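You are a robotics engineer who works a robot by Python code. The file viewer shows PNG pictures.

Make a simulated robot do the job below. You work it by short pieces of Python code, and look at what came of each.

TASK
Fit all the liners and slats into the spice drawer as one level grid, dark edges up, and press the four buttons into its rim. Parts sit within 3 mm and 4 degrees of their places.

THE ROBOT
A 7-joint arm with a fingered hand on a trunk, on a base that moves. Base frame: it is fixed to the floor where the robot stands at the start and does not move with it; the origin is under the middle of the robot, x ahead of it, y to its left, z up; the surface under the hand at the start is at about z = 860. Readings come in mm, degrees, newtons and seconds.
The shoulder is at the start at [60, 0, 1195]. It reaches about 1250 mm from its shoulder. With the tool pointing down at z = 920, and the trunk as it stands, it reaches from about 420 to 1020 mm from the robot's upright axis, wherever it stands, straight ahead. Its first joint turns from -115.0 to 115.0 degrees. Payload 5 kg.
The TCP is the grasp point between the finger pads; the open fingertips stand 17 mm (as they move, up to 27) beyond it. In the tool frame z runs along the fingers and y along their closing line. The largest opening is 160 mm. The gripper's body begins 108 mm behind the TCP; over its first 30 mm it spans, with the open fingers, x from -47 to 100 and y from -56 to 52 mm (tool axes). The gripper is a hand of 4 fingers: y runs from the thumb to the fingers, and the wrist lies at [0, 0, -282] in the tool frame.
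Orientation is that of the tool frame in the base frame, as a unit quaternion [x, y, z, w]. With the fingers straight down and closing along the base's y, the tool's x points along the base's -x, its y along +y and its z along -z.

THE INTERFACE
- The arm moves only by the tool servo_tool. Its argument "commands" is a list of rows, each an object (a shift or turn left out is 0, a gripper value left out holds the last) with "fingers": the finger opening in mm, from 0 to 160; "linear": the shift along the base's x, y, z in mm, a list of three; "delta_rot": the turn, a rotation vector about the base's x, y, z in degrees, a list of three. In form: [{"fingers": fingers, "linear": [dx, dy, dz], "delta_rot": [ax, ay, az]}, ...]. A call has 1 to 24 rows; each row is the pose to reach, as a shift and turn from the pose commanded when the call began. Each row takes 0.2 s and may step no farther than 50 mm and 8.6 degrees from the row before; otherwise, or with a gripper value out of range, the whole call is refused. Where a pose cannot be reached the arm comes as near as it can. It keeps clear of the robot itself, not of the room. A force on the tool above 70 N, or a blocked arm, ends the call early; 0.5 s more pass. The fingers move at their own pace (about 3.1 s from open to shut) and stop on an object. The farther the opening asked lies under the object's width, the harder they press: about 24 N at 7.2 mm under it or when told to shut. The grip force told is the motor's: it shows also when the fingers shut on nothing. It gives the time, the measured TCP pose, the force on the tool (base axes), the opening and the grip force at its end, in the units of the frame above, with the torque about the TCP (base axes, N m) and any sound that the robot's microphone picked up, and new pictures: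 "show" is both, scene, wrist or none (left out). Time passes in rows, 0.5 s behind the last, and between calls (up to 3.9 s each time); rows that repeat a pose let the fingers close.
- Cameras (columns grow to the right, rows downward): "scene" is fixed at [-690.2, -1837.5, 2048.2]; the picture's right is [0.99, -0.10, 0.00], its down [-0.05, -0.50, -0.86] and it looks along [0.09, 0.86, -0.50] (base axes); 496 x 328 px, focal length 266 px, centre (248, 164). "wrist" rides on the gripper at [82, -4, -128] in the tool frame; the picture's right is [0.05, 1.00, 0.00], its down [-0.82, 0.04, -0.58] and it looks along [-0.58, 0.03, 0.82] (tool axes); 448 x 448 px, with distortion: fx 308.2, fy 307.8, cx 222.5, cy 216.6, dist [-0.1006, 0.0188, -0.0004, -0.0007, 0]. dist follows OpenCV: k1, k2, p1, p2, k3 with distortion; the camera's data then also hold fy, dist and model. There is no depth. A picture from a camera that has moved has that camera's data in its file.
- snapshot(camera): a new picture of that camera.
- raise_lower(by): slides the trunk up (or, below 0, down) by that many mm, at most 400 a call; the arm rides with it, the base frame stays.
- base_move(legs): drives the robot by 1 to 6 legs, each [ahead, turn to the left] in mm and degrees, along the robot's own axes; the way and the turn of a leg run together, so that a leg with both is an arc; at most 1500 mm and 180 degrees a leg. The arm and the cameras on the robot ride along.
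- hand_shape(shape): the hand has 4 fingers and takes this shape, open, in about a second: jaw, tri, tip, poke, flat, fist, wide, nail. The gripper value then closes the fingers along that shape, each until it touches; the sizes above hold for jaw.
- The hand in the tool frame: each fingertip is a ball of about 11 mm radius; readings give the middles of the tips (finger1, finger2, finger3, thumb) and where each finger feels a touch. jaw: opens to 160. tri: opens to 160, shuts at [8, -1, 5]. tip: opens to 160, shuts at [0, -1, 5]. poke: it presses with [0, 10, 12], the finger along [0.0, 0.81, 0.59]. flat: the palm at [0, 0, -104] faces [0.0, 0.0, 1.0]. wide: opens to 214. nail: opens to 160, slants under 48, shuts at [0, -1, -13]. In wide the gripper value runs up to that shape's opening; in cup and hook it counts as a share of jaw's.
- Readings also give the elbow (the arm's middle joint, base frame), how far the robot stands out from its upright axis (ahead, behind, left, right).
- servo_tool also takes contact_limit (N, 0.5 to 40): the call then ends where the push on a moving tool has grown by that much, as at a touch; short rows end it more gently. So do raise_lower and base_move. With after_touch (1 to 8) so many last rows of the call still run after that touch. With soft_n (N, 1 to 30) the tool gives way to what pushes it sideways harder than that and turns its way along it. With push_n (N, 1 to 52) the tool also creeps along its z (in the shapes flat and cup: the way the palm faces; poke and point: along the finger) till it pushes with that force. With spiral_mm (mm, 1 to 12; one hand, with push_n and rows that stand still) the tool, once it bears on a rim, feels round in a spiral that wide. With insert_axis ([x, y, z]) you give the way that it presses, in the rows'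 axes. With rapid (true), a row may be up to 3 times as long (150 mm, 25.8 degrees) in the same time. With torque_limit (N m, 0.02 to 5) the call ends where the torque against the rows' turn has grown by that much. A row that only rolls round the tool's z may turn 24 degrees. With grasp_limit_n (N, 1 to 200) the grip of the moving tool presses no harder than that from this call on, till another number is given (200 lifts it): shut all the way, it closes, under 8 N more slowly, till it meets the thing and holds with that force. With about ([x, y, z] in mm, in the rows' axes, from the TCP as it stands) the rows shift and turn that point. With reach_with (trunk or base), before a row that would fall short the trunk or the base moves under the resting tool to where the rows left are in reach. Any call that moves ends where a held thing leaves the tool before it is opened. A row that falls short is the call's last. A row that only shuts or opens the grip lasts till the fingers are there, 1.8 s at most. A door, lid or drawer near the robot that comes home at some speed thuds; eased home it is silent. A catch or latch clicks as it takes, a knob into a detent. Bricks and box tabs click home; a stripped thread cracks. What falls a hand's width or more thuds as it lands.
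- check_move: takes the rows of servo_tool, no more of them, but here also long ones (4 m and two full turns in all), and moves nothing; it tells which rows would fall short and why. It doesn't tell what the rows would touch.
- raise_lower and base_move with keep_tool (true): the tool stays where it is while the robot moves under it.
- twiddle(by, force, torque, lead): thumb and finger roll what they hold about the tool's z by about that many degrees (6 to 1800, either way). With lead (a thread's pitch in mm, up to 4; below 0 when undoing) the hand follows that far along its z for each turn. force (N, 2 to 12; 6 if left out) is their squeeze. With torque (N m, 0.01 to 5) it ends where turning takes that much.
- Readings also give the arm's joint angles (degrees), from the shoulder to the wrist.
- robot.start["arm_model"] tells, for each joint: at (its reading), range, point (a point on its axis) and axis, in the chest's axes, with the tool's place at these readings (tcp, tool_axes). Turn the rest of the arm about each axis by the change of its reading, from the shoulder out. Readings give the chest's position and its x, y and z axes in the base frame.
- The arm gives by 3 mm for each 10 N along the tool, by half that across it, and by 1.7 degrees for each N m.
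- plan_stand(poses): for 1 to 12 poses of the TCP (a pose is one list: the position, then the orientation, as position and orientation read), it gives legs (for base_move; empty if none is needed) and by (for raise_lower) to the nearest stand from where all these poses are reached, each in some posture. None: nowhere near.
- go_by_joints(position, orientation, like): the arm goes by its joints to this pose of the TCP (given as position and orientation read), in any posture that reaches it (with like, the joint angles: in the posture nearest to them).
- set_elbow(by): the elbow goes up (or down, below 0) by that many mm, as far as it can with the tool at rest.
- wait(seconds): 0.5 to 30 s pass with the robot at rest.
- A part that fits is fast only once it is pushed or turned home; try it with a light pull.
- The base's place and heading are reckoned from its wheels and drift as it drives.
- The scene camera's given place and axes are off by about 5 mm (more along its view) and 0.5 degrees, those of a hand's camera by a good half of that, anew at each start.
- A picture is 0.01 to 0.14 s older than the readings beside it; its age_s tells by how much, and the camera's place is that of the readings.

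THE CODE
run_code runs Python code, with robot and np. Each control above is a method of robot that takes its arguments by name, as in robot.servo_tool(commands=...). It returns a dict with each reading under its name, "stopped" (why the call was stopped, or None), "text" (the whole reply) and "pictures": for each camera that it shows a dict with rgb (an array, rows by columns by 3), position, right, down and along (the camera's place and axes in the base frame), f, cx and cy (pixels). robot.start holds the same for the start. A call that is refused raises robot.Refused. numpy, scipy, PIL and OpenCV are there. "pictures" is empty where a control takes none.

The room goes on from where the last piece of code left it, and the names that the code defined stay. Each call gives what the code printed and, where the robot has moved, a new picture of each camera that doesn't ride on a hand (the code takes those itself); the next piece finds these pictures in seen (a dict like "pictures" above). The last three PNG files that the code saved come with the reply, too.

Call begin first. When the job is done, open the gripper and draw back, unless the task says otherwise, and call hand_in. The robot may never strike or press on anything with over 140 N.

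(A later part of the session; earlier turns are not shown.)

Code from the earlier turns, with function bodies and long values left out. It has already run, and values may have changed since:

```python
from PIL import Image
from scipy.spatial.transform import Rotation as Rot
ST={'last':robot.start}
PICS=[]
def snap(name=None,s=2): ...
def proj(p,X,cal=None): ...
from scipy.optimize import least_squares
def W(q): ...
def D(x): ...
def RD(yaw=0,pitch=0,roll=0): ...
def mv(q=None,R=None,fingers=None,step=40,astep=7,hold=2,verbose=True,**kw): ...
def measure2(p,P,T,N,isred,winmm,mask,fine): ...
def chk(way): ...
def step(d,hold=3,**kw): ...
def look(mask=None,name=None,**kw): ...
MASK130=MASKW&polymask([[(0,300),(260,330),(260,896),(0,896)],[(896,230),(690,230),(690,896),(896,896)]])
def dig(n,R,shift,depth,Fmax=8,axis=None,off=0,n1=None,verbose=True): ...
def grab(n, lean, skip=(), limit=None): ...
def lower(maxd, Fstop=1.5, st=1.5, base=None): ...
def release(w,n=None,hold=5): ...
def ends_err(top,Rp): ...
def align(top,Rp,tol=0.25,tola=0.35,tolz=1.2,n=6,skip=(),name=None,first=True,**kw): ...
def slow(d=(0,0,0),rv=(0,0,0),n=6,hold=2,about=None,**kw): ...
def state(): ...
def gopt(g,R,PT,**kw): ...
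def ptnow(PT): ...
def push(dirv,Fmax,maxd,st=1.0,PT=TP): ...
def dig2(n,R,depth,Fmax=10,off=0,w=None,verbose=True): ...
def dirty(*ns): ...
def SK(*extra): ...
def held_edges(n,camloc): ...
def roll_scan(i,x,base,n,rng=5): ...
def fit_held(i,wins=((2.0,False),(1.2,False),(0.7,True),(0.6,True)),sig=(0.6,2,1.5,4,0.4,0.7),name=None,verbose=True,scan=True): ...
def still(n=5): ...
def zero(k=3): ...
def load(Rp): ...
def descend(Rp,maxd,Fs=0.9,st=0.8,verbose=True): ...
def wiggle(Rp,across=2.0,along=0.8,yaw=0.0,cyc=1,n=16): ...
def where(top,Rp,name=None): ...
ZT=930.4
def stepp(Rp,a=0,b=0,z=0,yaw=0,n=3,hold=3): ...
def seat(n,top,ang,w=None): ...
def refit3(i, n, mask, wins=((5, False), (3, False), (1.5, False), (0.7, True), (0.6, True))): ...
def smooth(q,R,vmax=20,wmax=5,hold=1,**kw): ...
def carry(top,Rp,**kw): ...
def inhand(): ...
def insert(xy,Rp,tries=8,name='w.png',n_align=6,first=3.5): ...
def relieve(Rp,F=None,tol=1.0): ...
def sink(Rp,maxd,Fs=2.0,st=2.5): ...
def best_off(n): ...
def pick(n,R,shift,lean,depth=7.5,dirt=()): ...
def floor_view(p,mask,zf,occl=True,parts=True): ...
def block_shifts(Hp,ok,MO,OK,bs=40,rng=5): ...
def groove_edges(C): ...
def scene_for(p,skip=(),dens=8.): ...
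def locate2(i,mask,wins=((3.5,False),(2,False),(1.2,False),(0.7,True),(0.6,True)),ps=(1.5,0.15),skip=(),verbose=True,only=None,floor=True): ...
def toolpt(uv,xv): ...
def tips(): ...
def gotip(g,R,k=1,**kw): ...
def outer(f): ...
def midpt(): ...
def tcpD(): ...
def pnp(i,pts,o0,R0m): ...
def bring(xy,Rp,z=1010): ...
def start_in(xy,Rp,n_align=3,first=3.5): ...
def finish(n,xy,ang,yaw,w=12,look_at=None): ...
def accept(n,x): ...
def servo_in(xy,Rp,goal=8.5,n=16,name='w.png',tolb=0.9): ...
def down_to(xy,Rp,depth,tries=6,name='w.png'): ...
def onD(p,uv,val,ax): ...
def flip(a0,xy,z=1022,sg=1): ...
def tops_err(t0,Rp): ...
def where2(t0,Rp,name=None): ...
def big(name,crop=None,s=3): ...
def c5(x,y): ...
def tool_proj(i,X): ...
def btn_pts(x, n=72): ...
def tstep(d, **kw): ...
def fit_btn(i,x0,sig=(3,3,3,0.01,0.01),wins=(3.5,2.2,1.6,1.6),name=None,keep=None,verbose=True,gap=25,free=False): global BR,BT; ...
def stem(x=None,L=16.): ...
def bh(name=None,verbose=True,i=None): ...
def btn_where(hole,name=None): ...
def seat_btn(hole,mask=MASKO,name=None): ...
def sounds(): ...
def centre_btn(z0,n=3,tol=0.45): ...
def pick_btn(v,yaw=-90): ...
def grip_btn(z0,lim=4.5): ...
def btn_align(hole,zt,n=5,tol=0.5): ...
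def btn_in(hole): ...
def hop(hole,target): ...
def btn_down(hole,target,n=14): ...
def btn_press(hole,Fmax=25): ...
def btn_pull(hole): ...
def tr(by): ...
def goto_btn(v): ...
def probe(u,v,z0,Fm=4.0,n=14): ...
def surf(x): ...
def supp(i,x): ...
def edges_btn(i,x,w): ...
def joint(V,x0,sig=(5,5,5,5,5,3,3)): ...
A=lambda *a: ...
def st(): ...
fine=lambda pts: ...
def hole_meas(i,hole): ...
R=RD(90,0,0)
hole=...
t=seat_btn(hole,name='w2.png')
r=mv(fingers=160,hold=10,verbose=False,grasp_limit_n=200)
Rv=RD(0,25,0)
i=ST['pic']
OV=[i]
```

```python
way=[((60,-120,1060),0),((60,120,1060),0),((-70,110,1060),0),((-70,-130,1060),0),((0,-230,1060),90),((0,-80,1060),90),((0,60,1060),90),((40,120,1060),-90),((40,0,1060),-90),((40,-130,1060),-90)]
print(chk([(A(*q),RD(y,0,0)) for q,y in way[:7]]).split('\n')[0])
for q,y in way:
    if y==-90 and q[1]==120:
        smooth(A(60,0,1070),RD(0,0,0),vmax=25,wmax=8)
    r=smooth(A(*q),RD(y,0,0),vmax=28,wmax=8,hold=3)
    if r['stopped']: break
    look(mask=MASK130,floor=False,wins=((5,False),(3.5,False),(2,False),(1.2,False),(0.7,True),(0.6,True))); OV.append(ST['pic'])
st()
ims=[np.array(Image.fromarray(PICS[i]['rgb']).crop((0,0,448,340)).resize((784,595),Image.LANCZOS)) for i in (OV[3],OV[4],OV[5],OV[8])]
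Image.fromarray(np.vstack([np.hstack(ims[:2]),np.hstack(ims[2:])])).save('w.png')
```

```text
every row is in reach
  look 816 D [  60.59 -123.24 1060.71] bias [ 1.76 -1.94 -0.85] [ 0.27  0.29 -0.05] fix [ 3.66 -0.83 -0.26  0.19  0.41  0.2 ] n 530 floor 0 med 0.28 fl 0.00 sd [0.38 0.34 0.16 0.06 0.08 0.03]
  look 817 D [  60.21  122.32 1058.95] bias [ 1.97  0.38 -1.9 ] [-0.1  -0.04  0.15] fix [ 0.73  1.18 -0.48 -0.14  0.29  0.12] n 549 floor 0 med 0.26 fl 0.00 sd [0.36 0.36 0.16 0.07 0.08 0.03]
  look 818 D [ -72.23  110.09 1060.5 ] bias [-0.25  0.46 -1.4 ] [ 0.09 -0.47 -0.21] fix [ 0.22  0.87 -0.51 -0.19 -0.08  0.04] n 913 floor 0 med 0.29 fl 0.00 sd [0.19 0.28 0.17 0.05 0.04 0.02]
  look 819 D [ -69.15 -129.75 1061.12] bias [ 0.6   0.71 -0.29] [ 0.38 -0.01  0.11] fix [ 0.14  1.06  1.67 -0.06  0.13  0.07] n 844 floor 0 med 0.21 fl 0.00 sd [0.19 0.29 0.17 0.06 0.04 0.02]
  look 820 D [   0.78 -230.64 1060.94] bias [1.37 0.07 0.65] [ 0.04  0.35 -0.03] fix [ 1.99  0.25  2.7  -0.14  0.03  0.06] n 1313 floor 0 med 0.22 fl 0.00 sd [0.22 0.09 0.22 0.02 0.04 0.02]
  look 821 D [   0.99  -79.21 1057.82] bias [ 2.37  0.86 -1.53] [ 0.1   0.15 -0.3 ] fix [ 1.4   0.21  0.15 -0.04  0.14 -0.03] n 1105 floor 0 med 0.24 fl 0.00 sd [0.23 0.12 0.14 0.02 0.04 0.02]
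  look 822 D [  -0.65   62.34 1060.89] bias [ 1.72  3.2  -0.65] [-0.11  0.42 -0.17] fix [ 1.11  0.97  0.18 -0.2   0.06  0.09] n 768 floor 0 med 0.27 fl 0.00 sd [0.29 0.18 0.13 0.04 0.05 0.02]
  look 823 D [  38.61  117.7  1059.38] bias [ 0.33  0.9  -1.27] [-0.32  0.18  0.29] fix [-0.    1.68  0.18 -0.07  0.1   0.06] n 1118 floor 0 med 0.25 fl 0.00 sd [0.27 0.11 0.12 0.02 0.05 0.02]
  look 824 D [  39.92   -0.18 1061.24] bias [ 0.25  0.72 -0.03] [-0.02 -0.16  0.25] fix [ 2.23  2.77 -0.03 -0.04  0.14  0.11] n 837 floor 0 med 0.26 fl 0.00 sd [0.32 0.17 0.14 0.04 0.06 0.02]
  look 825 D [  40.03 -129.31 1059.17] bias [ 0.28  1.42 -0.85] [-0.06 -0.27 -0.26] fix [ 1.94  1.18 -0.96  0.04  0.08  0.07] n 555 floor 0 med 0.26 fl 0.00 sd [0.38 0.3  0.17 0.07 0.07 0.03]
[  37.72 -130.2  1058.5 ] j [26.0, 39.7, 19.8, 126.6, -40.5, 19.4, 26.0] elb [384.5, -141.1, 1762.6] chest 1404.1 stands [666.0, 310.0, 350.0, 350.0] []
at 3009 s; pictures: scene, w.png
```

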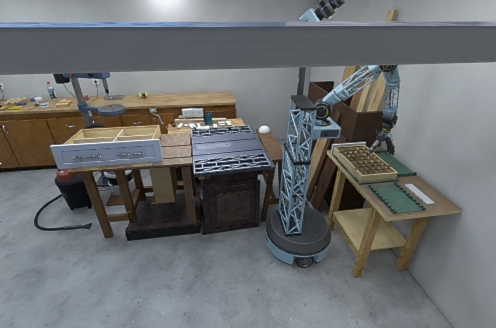

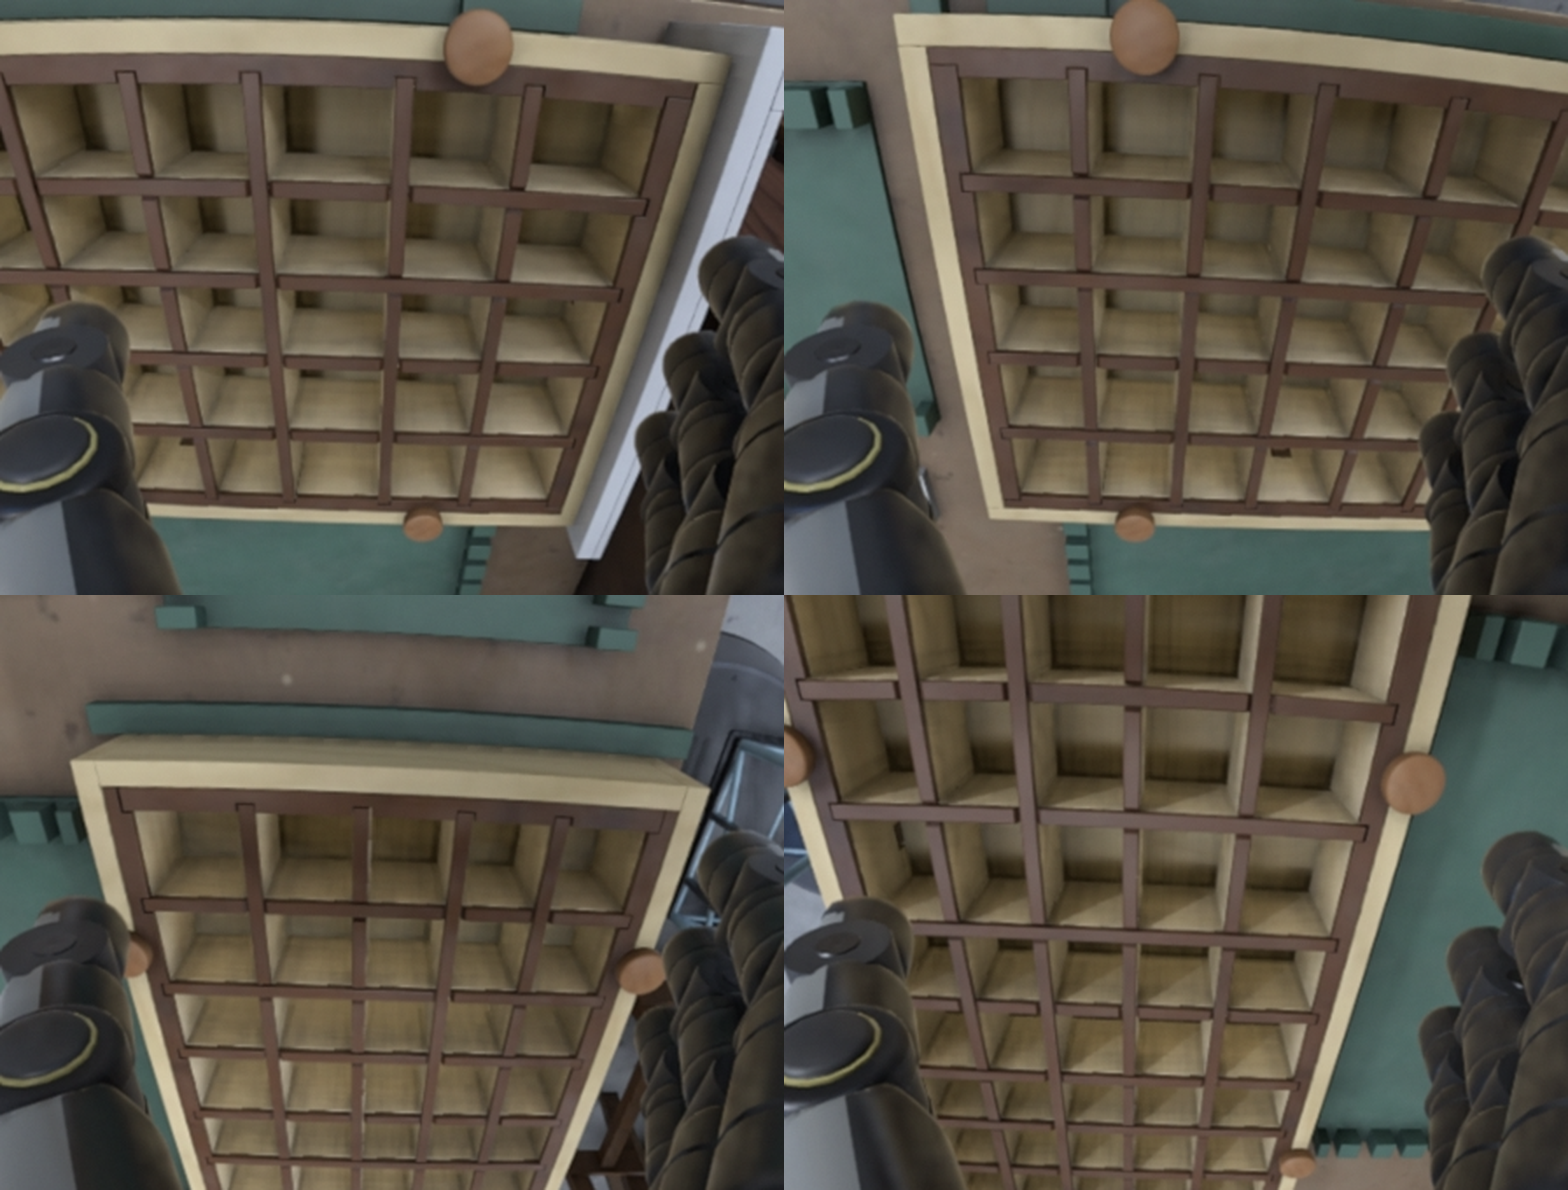

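```python
obs={}
for i in OV:
    p=PICS[i]; P,T,N,tags=scene_for(p,()); isred=tags!='D'
    idx,uv,n,w=measure2(p,P,T,N,isred,1.5,MASK130,False)
    Pd=D(P[idx])
    for t in np.unique(tags[idx]):
        k=(tags[idx]==t)&(np.abs(Pd[:,2]-ZT)<2.5)
        if k.sum(): obs.setdefault(t,[]).append((i,Pd[k],uv[k],n[k],w[k]))
for t,o in obs.items():
    allP=np.vstack([a[1] for a in o]); c=allP.mean(0); ax=int(np.ptp(allP[:,1])>np.ptp(allP[:,0])); L=np.ptp(allP[:,ax])/2; c[ax]=0.5*(allP[:,ax].max()+allP[:,ax].min())
    def f(x):
        out=[]
        for i,Pd,uv,n,w in o:
            s=(Pd[:,ax]-c[ax])/L; Q=Pd.copy(); Q[:,1-ax]+=x[0]+x[1]*s; Q[:,2]+=x[2]+x[3]*s
            out.append(((proj(PICS[i],W(Q))-uv)*n).sum(1)*w/0.5)
        return np.concatenate(out+[x/5])
    r=least_squares(f,np.zeros(4),loss='soft_l1'); sd=np.sqrt(np.diag(np.linalg.inv(r.jac.T@r.jac)))
    print('%-4s'%t,'along','uv'[ax],'at %7.1f'%c[1-ax],'model z %.1f'%(c[2]-ZT),'n',len(allP),'side %.2f skew %.2f dz %.2f slope(end) %.2f'%tuple(r.x),'sd dz %.2f'%sd[2])
```

```text
D    along v at    15.0 model z 0.0 n 1236 side 0.09 skew 0.02 dz 0.32 slope(end) -0.17 sd dz 0.03
L0   along v at   -35.9 model z -0.0 n 206 side 0.04 skew -0.08 dz 0.04 slope(end) 0.54 sd dz 0.36
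L1   along v at  -138.4 model z -0.0 n 178 side 0.56 skew 0.14 dz 0.38 slope(end) -0.34 sd dz 0.43
L2   along v at    75.9 model z -0.0 n 277 side -0.99 skew 0.17 dz 0.48 slope(end) -0.43 sd dz 0.43
L3   along v at   -83.2 model z -0.0 n 185 side -0.04 skew 0.03 dz 1.02 slope(end) 0.04 sd dz 0.32
L4   along v at   139.8 model z -0.0 n 293 side -0.31 skew 0.05 dz -0.53 slope(end) -0.27 sd dz 0.25
L5   along v at    17.9 model z 0.0 n 339 side -0.41 skew 0.14 dz 1.11 slope(end) -0.01 sd dz 0.28
S0   along u at   -67.3 model z -0.0 n 171 side -0.18 skew 0.13 dz 0.39 slope(end) -0.85 sd dz 0.37
S1   along u at    46.6 model z -0.0 n 158 side -0.15 skew 0.18 dz -0.15 slope(end) -0.11 sd dz 0.28
S2   along u at   239.3 model z -0.0 n 133 side 0.42 skew -0.53 dz -0.78 slope(end) 0.02 sd dz 0.32
S3   along u at   169.1 model z -0.0 n 117 side -0.38 skew 0.49 dz 0.44 slope(end) -1.34 sd dz 0.35
S4   along u at  -119.2 model z -0.0 n 146 side -0.01 skew 0.14 dz -0.06 slope(end) -0.01 sd dz 0.39
S5   along u at    -7.5 model z -0.0 n 190 side -0.18 skew 0.14 dz 0.07 slope(end) -0.61 sd dz 0.26
S6   along u at  -237.7 model z -0.0 n 143 side -0.28 skew 0.16 dz -0.70 slope(end) -0.28 sd dz 0.29
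S7   along u at  -177.9 model z -0.0 n 123 side -0.03 skew 0.55 dz -0.22 slope(end) -0.12 sd dz 0.37
S8   along u at   113.5 model z -0.0 n 122 side -0.21 skew 0.10 dz -0.15 slope(end) -0.49 sd dz 0.37
at 3009 s; pictures: none, as the robot has not moved
```

```python
smooth(A(40,-200,1160),RD(-45,0,0),vmax=25,wmax=8); Rv=RD(0,20,0)
print(chk([(A(40,-380,1200),Rv)]).split('\n')[0])
r=smooth(A(40,-380,1200),Rv,vmax=25,wmax=8,hold=3); st()
i=snap(); Image.fromarray(PICS[i]['rgb']).resize((1120,1120),Image.LANCZOS).save('w.png')
r=robot.wait(seconds=2); print(r['text'])
```

```text
every row is in reach
[  39.24 -381.35 1199.5 ] j [62.4, 50.1, 50.6, 98.3, -44.8, 74.7, -87.3] elb [276.0, -340.7, 1702.5] chest 1406.5 stands [726.0, 310.0, 350.0, 438.0] []
t: 3016.3
position: [576.7, -326.7, 1199.5]
orientation: [-0.028, 0.984, -0.002, -0.173]
contact_force: [-0.5, 0.3, -0.1]
mean force: [-0.02, -0.13, 0.02]
ft_torque: [-0.01, -0.04, 0.0]
grip_width: 160.1
grasp_force: 0.0
shape: jaw
fingertips: [[30.2, 91.7, 6.6], [0.2, 90.5, 6.3], [-30.4, 90.9, 6.0], [-0.2, -93.0, 3.7]]
joint angles: [62.4, 50.1, 50.6, 98.3, -44.8, 74.7, -87.2]
elbow: [279.6, -338.2, 1706.3]
trunk travel left (down, up): [-761.0, 229.0]
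robot x, y, heading: [2.4, 1.8, 0.4]
stands out: [726.0, 310.0, 350.0, 438.0]
chest position: [0.9, -0.9, 1406.5]
chest axes: [[1.0, 0.0029, -0.0001], [-0.0029, 1.0, 0.0001], [0.0001, -0.0001, 1.0]]
stops so far: 1, the hardest at 73 N
at 3016 s; pictures: scene, w.png
```

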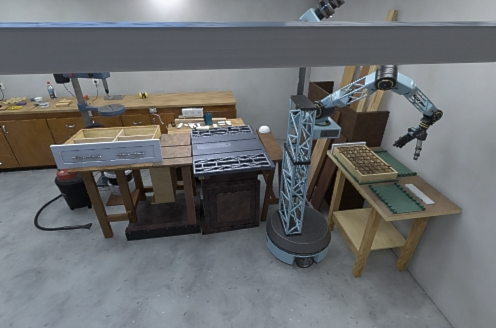

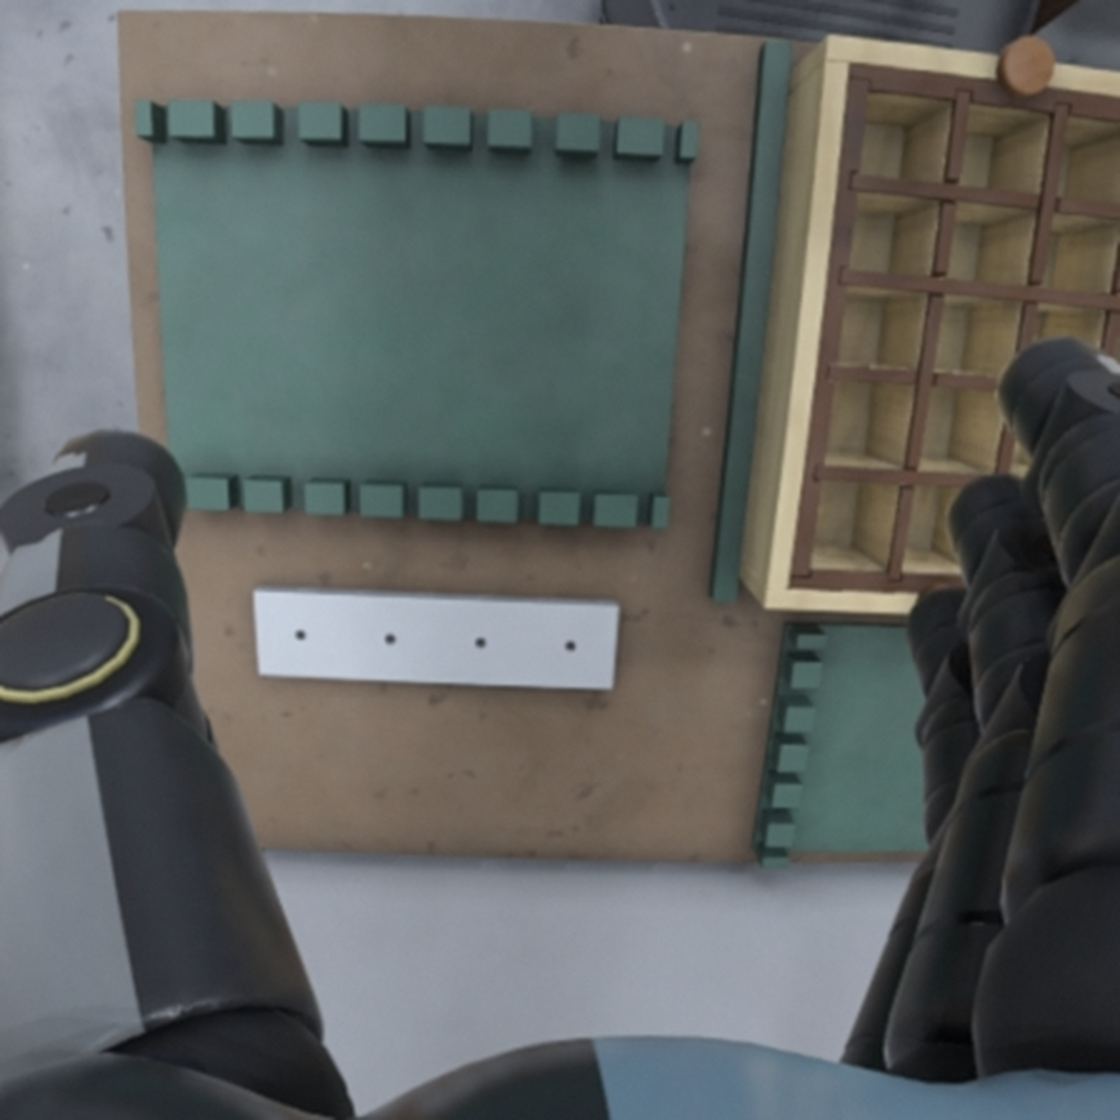

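Request:
hand_in()

```text
Handed in.
```

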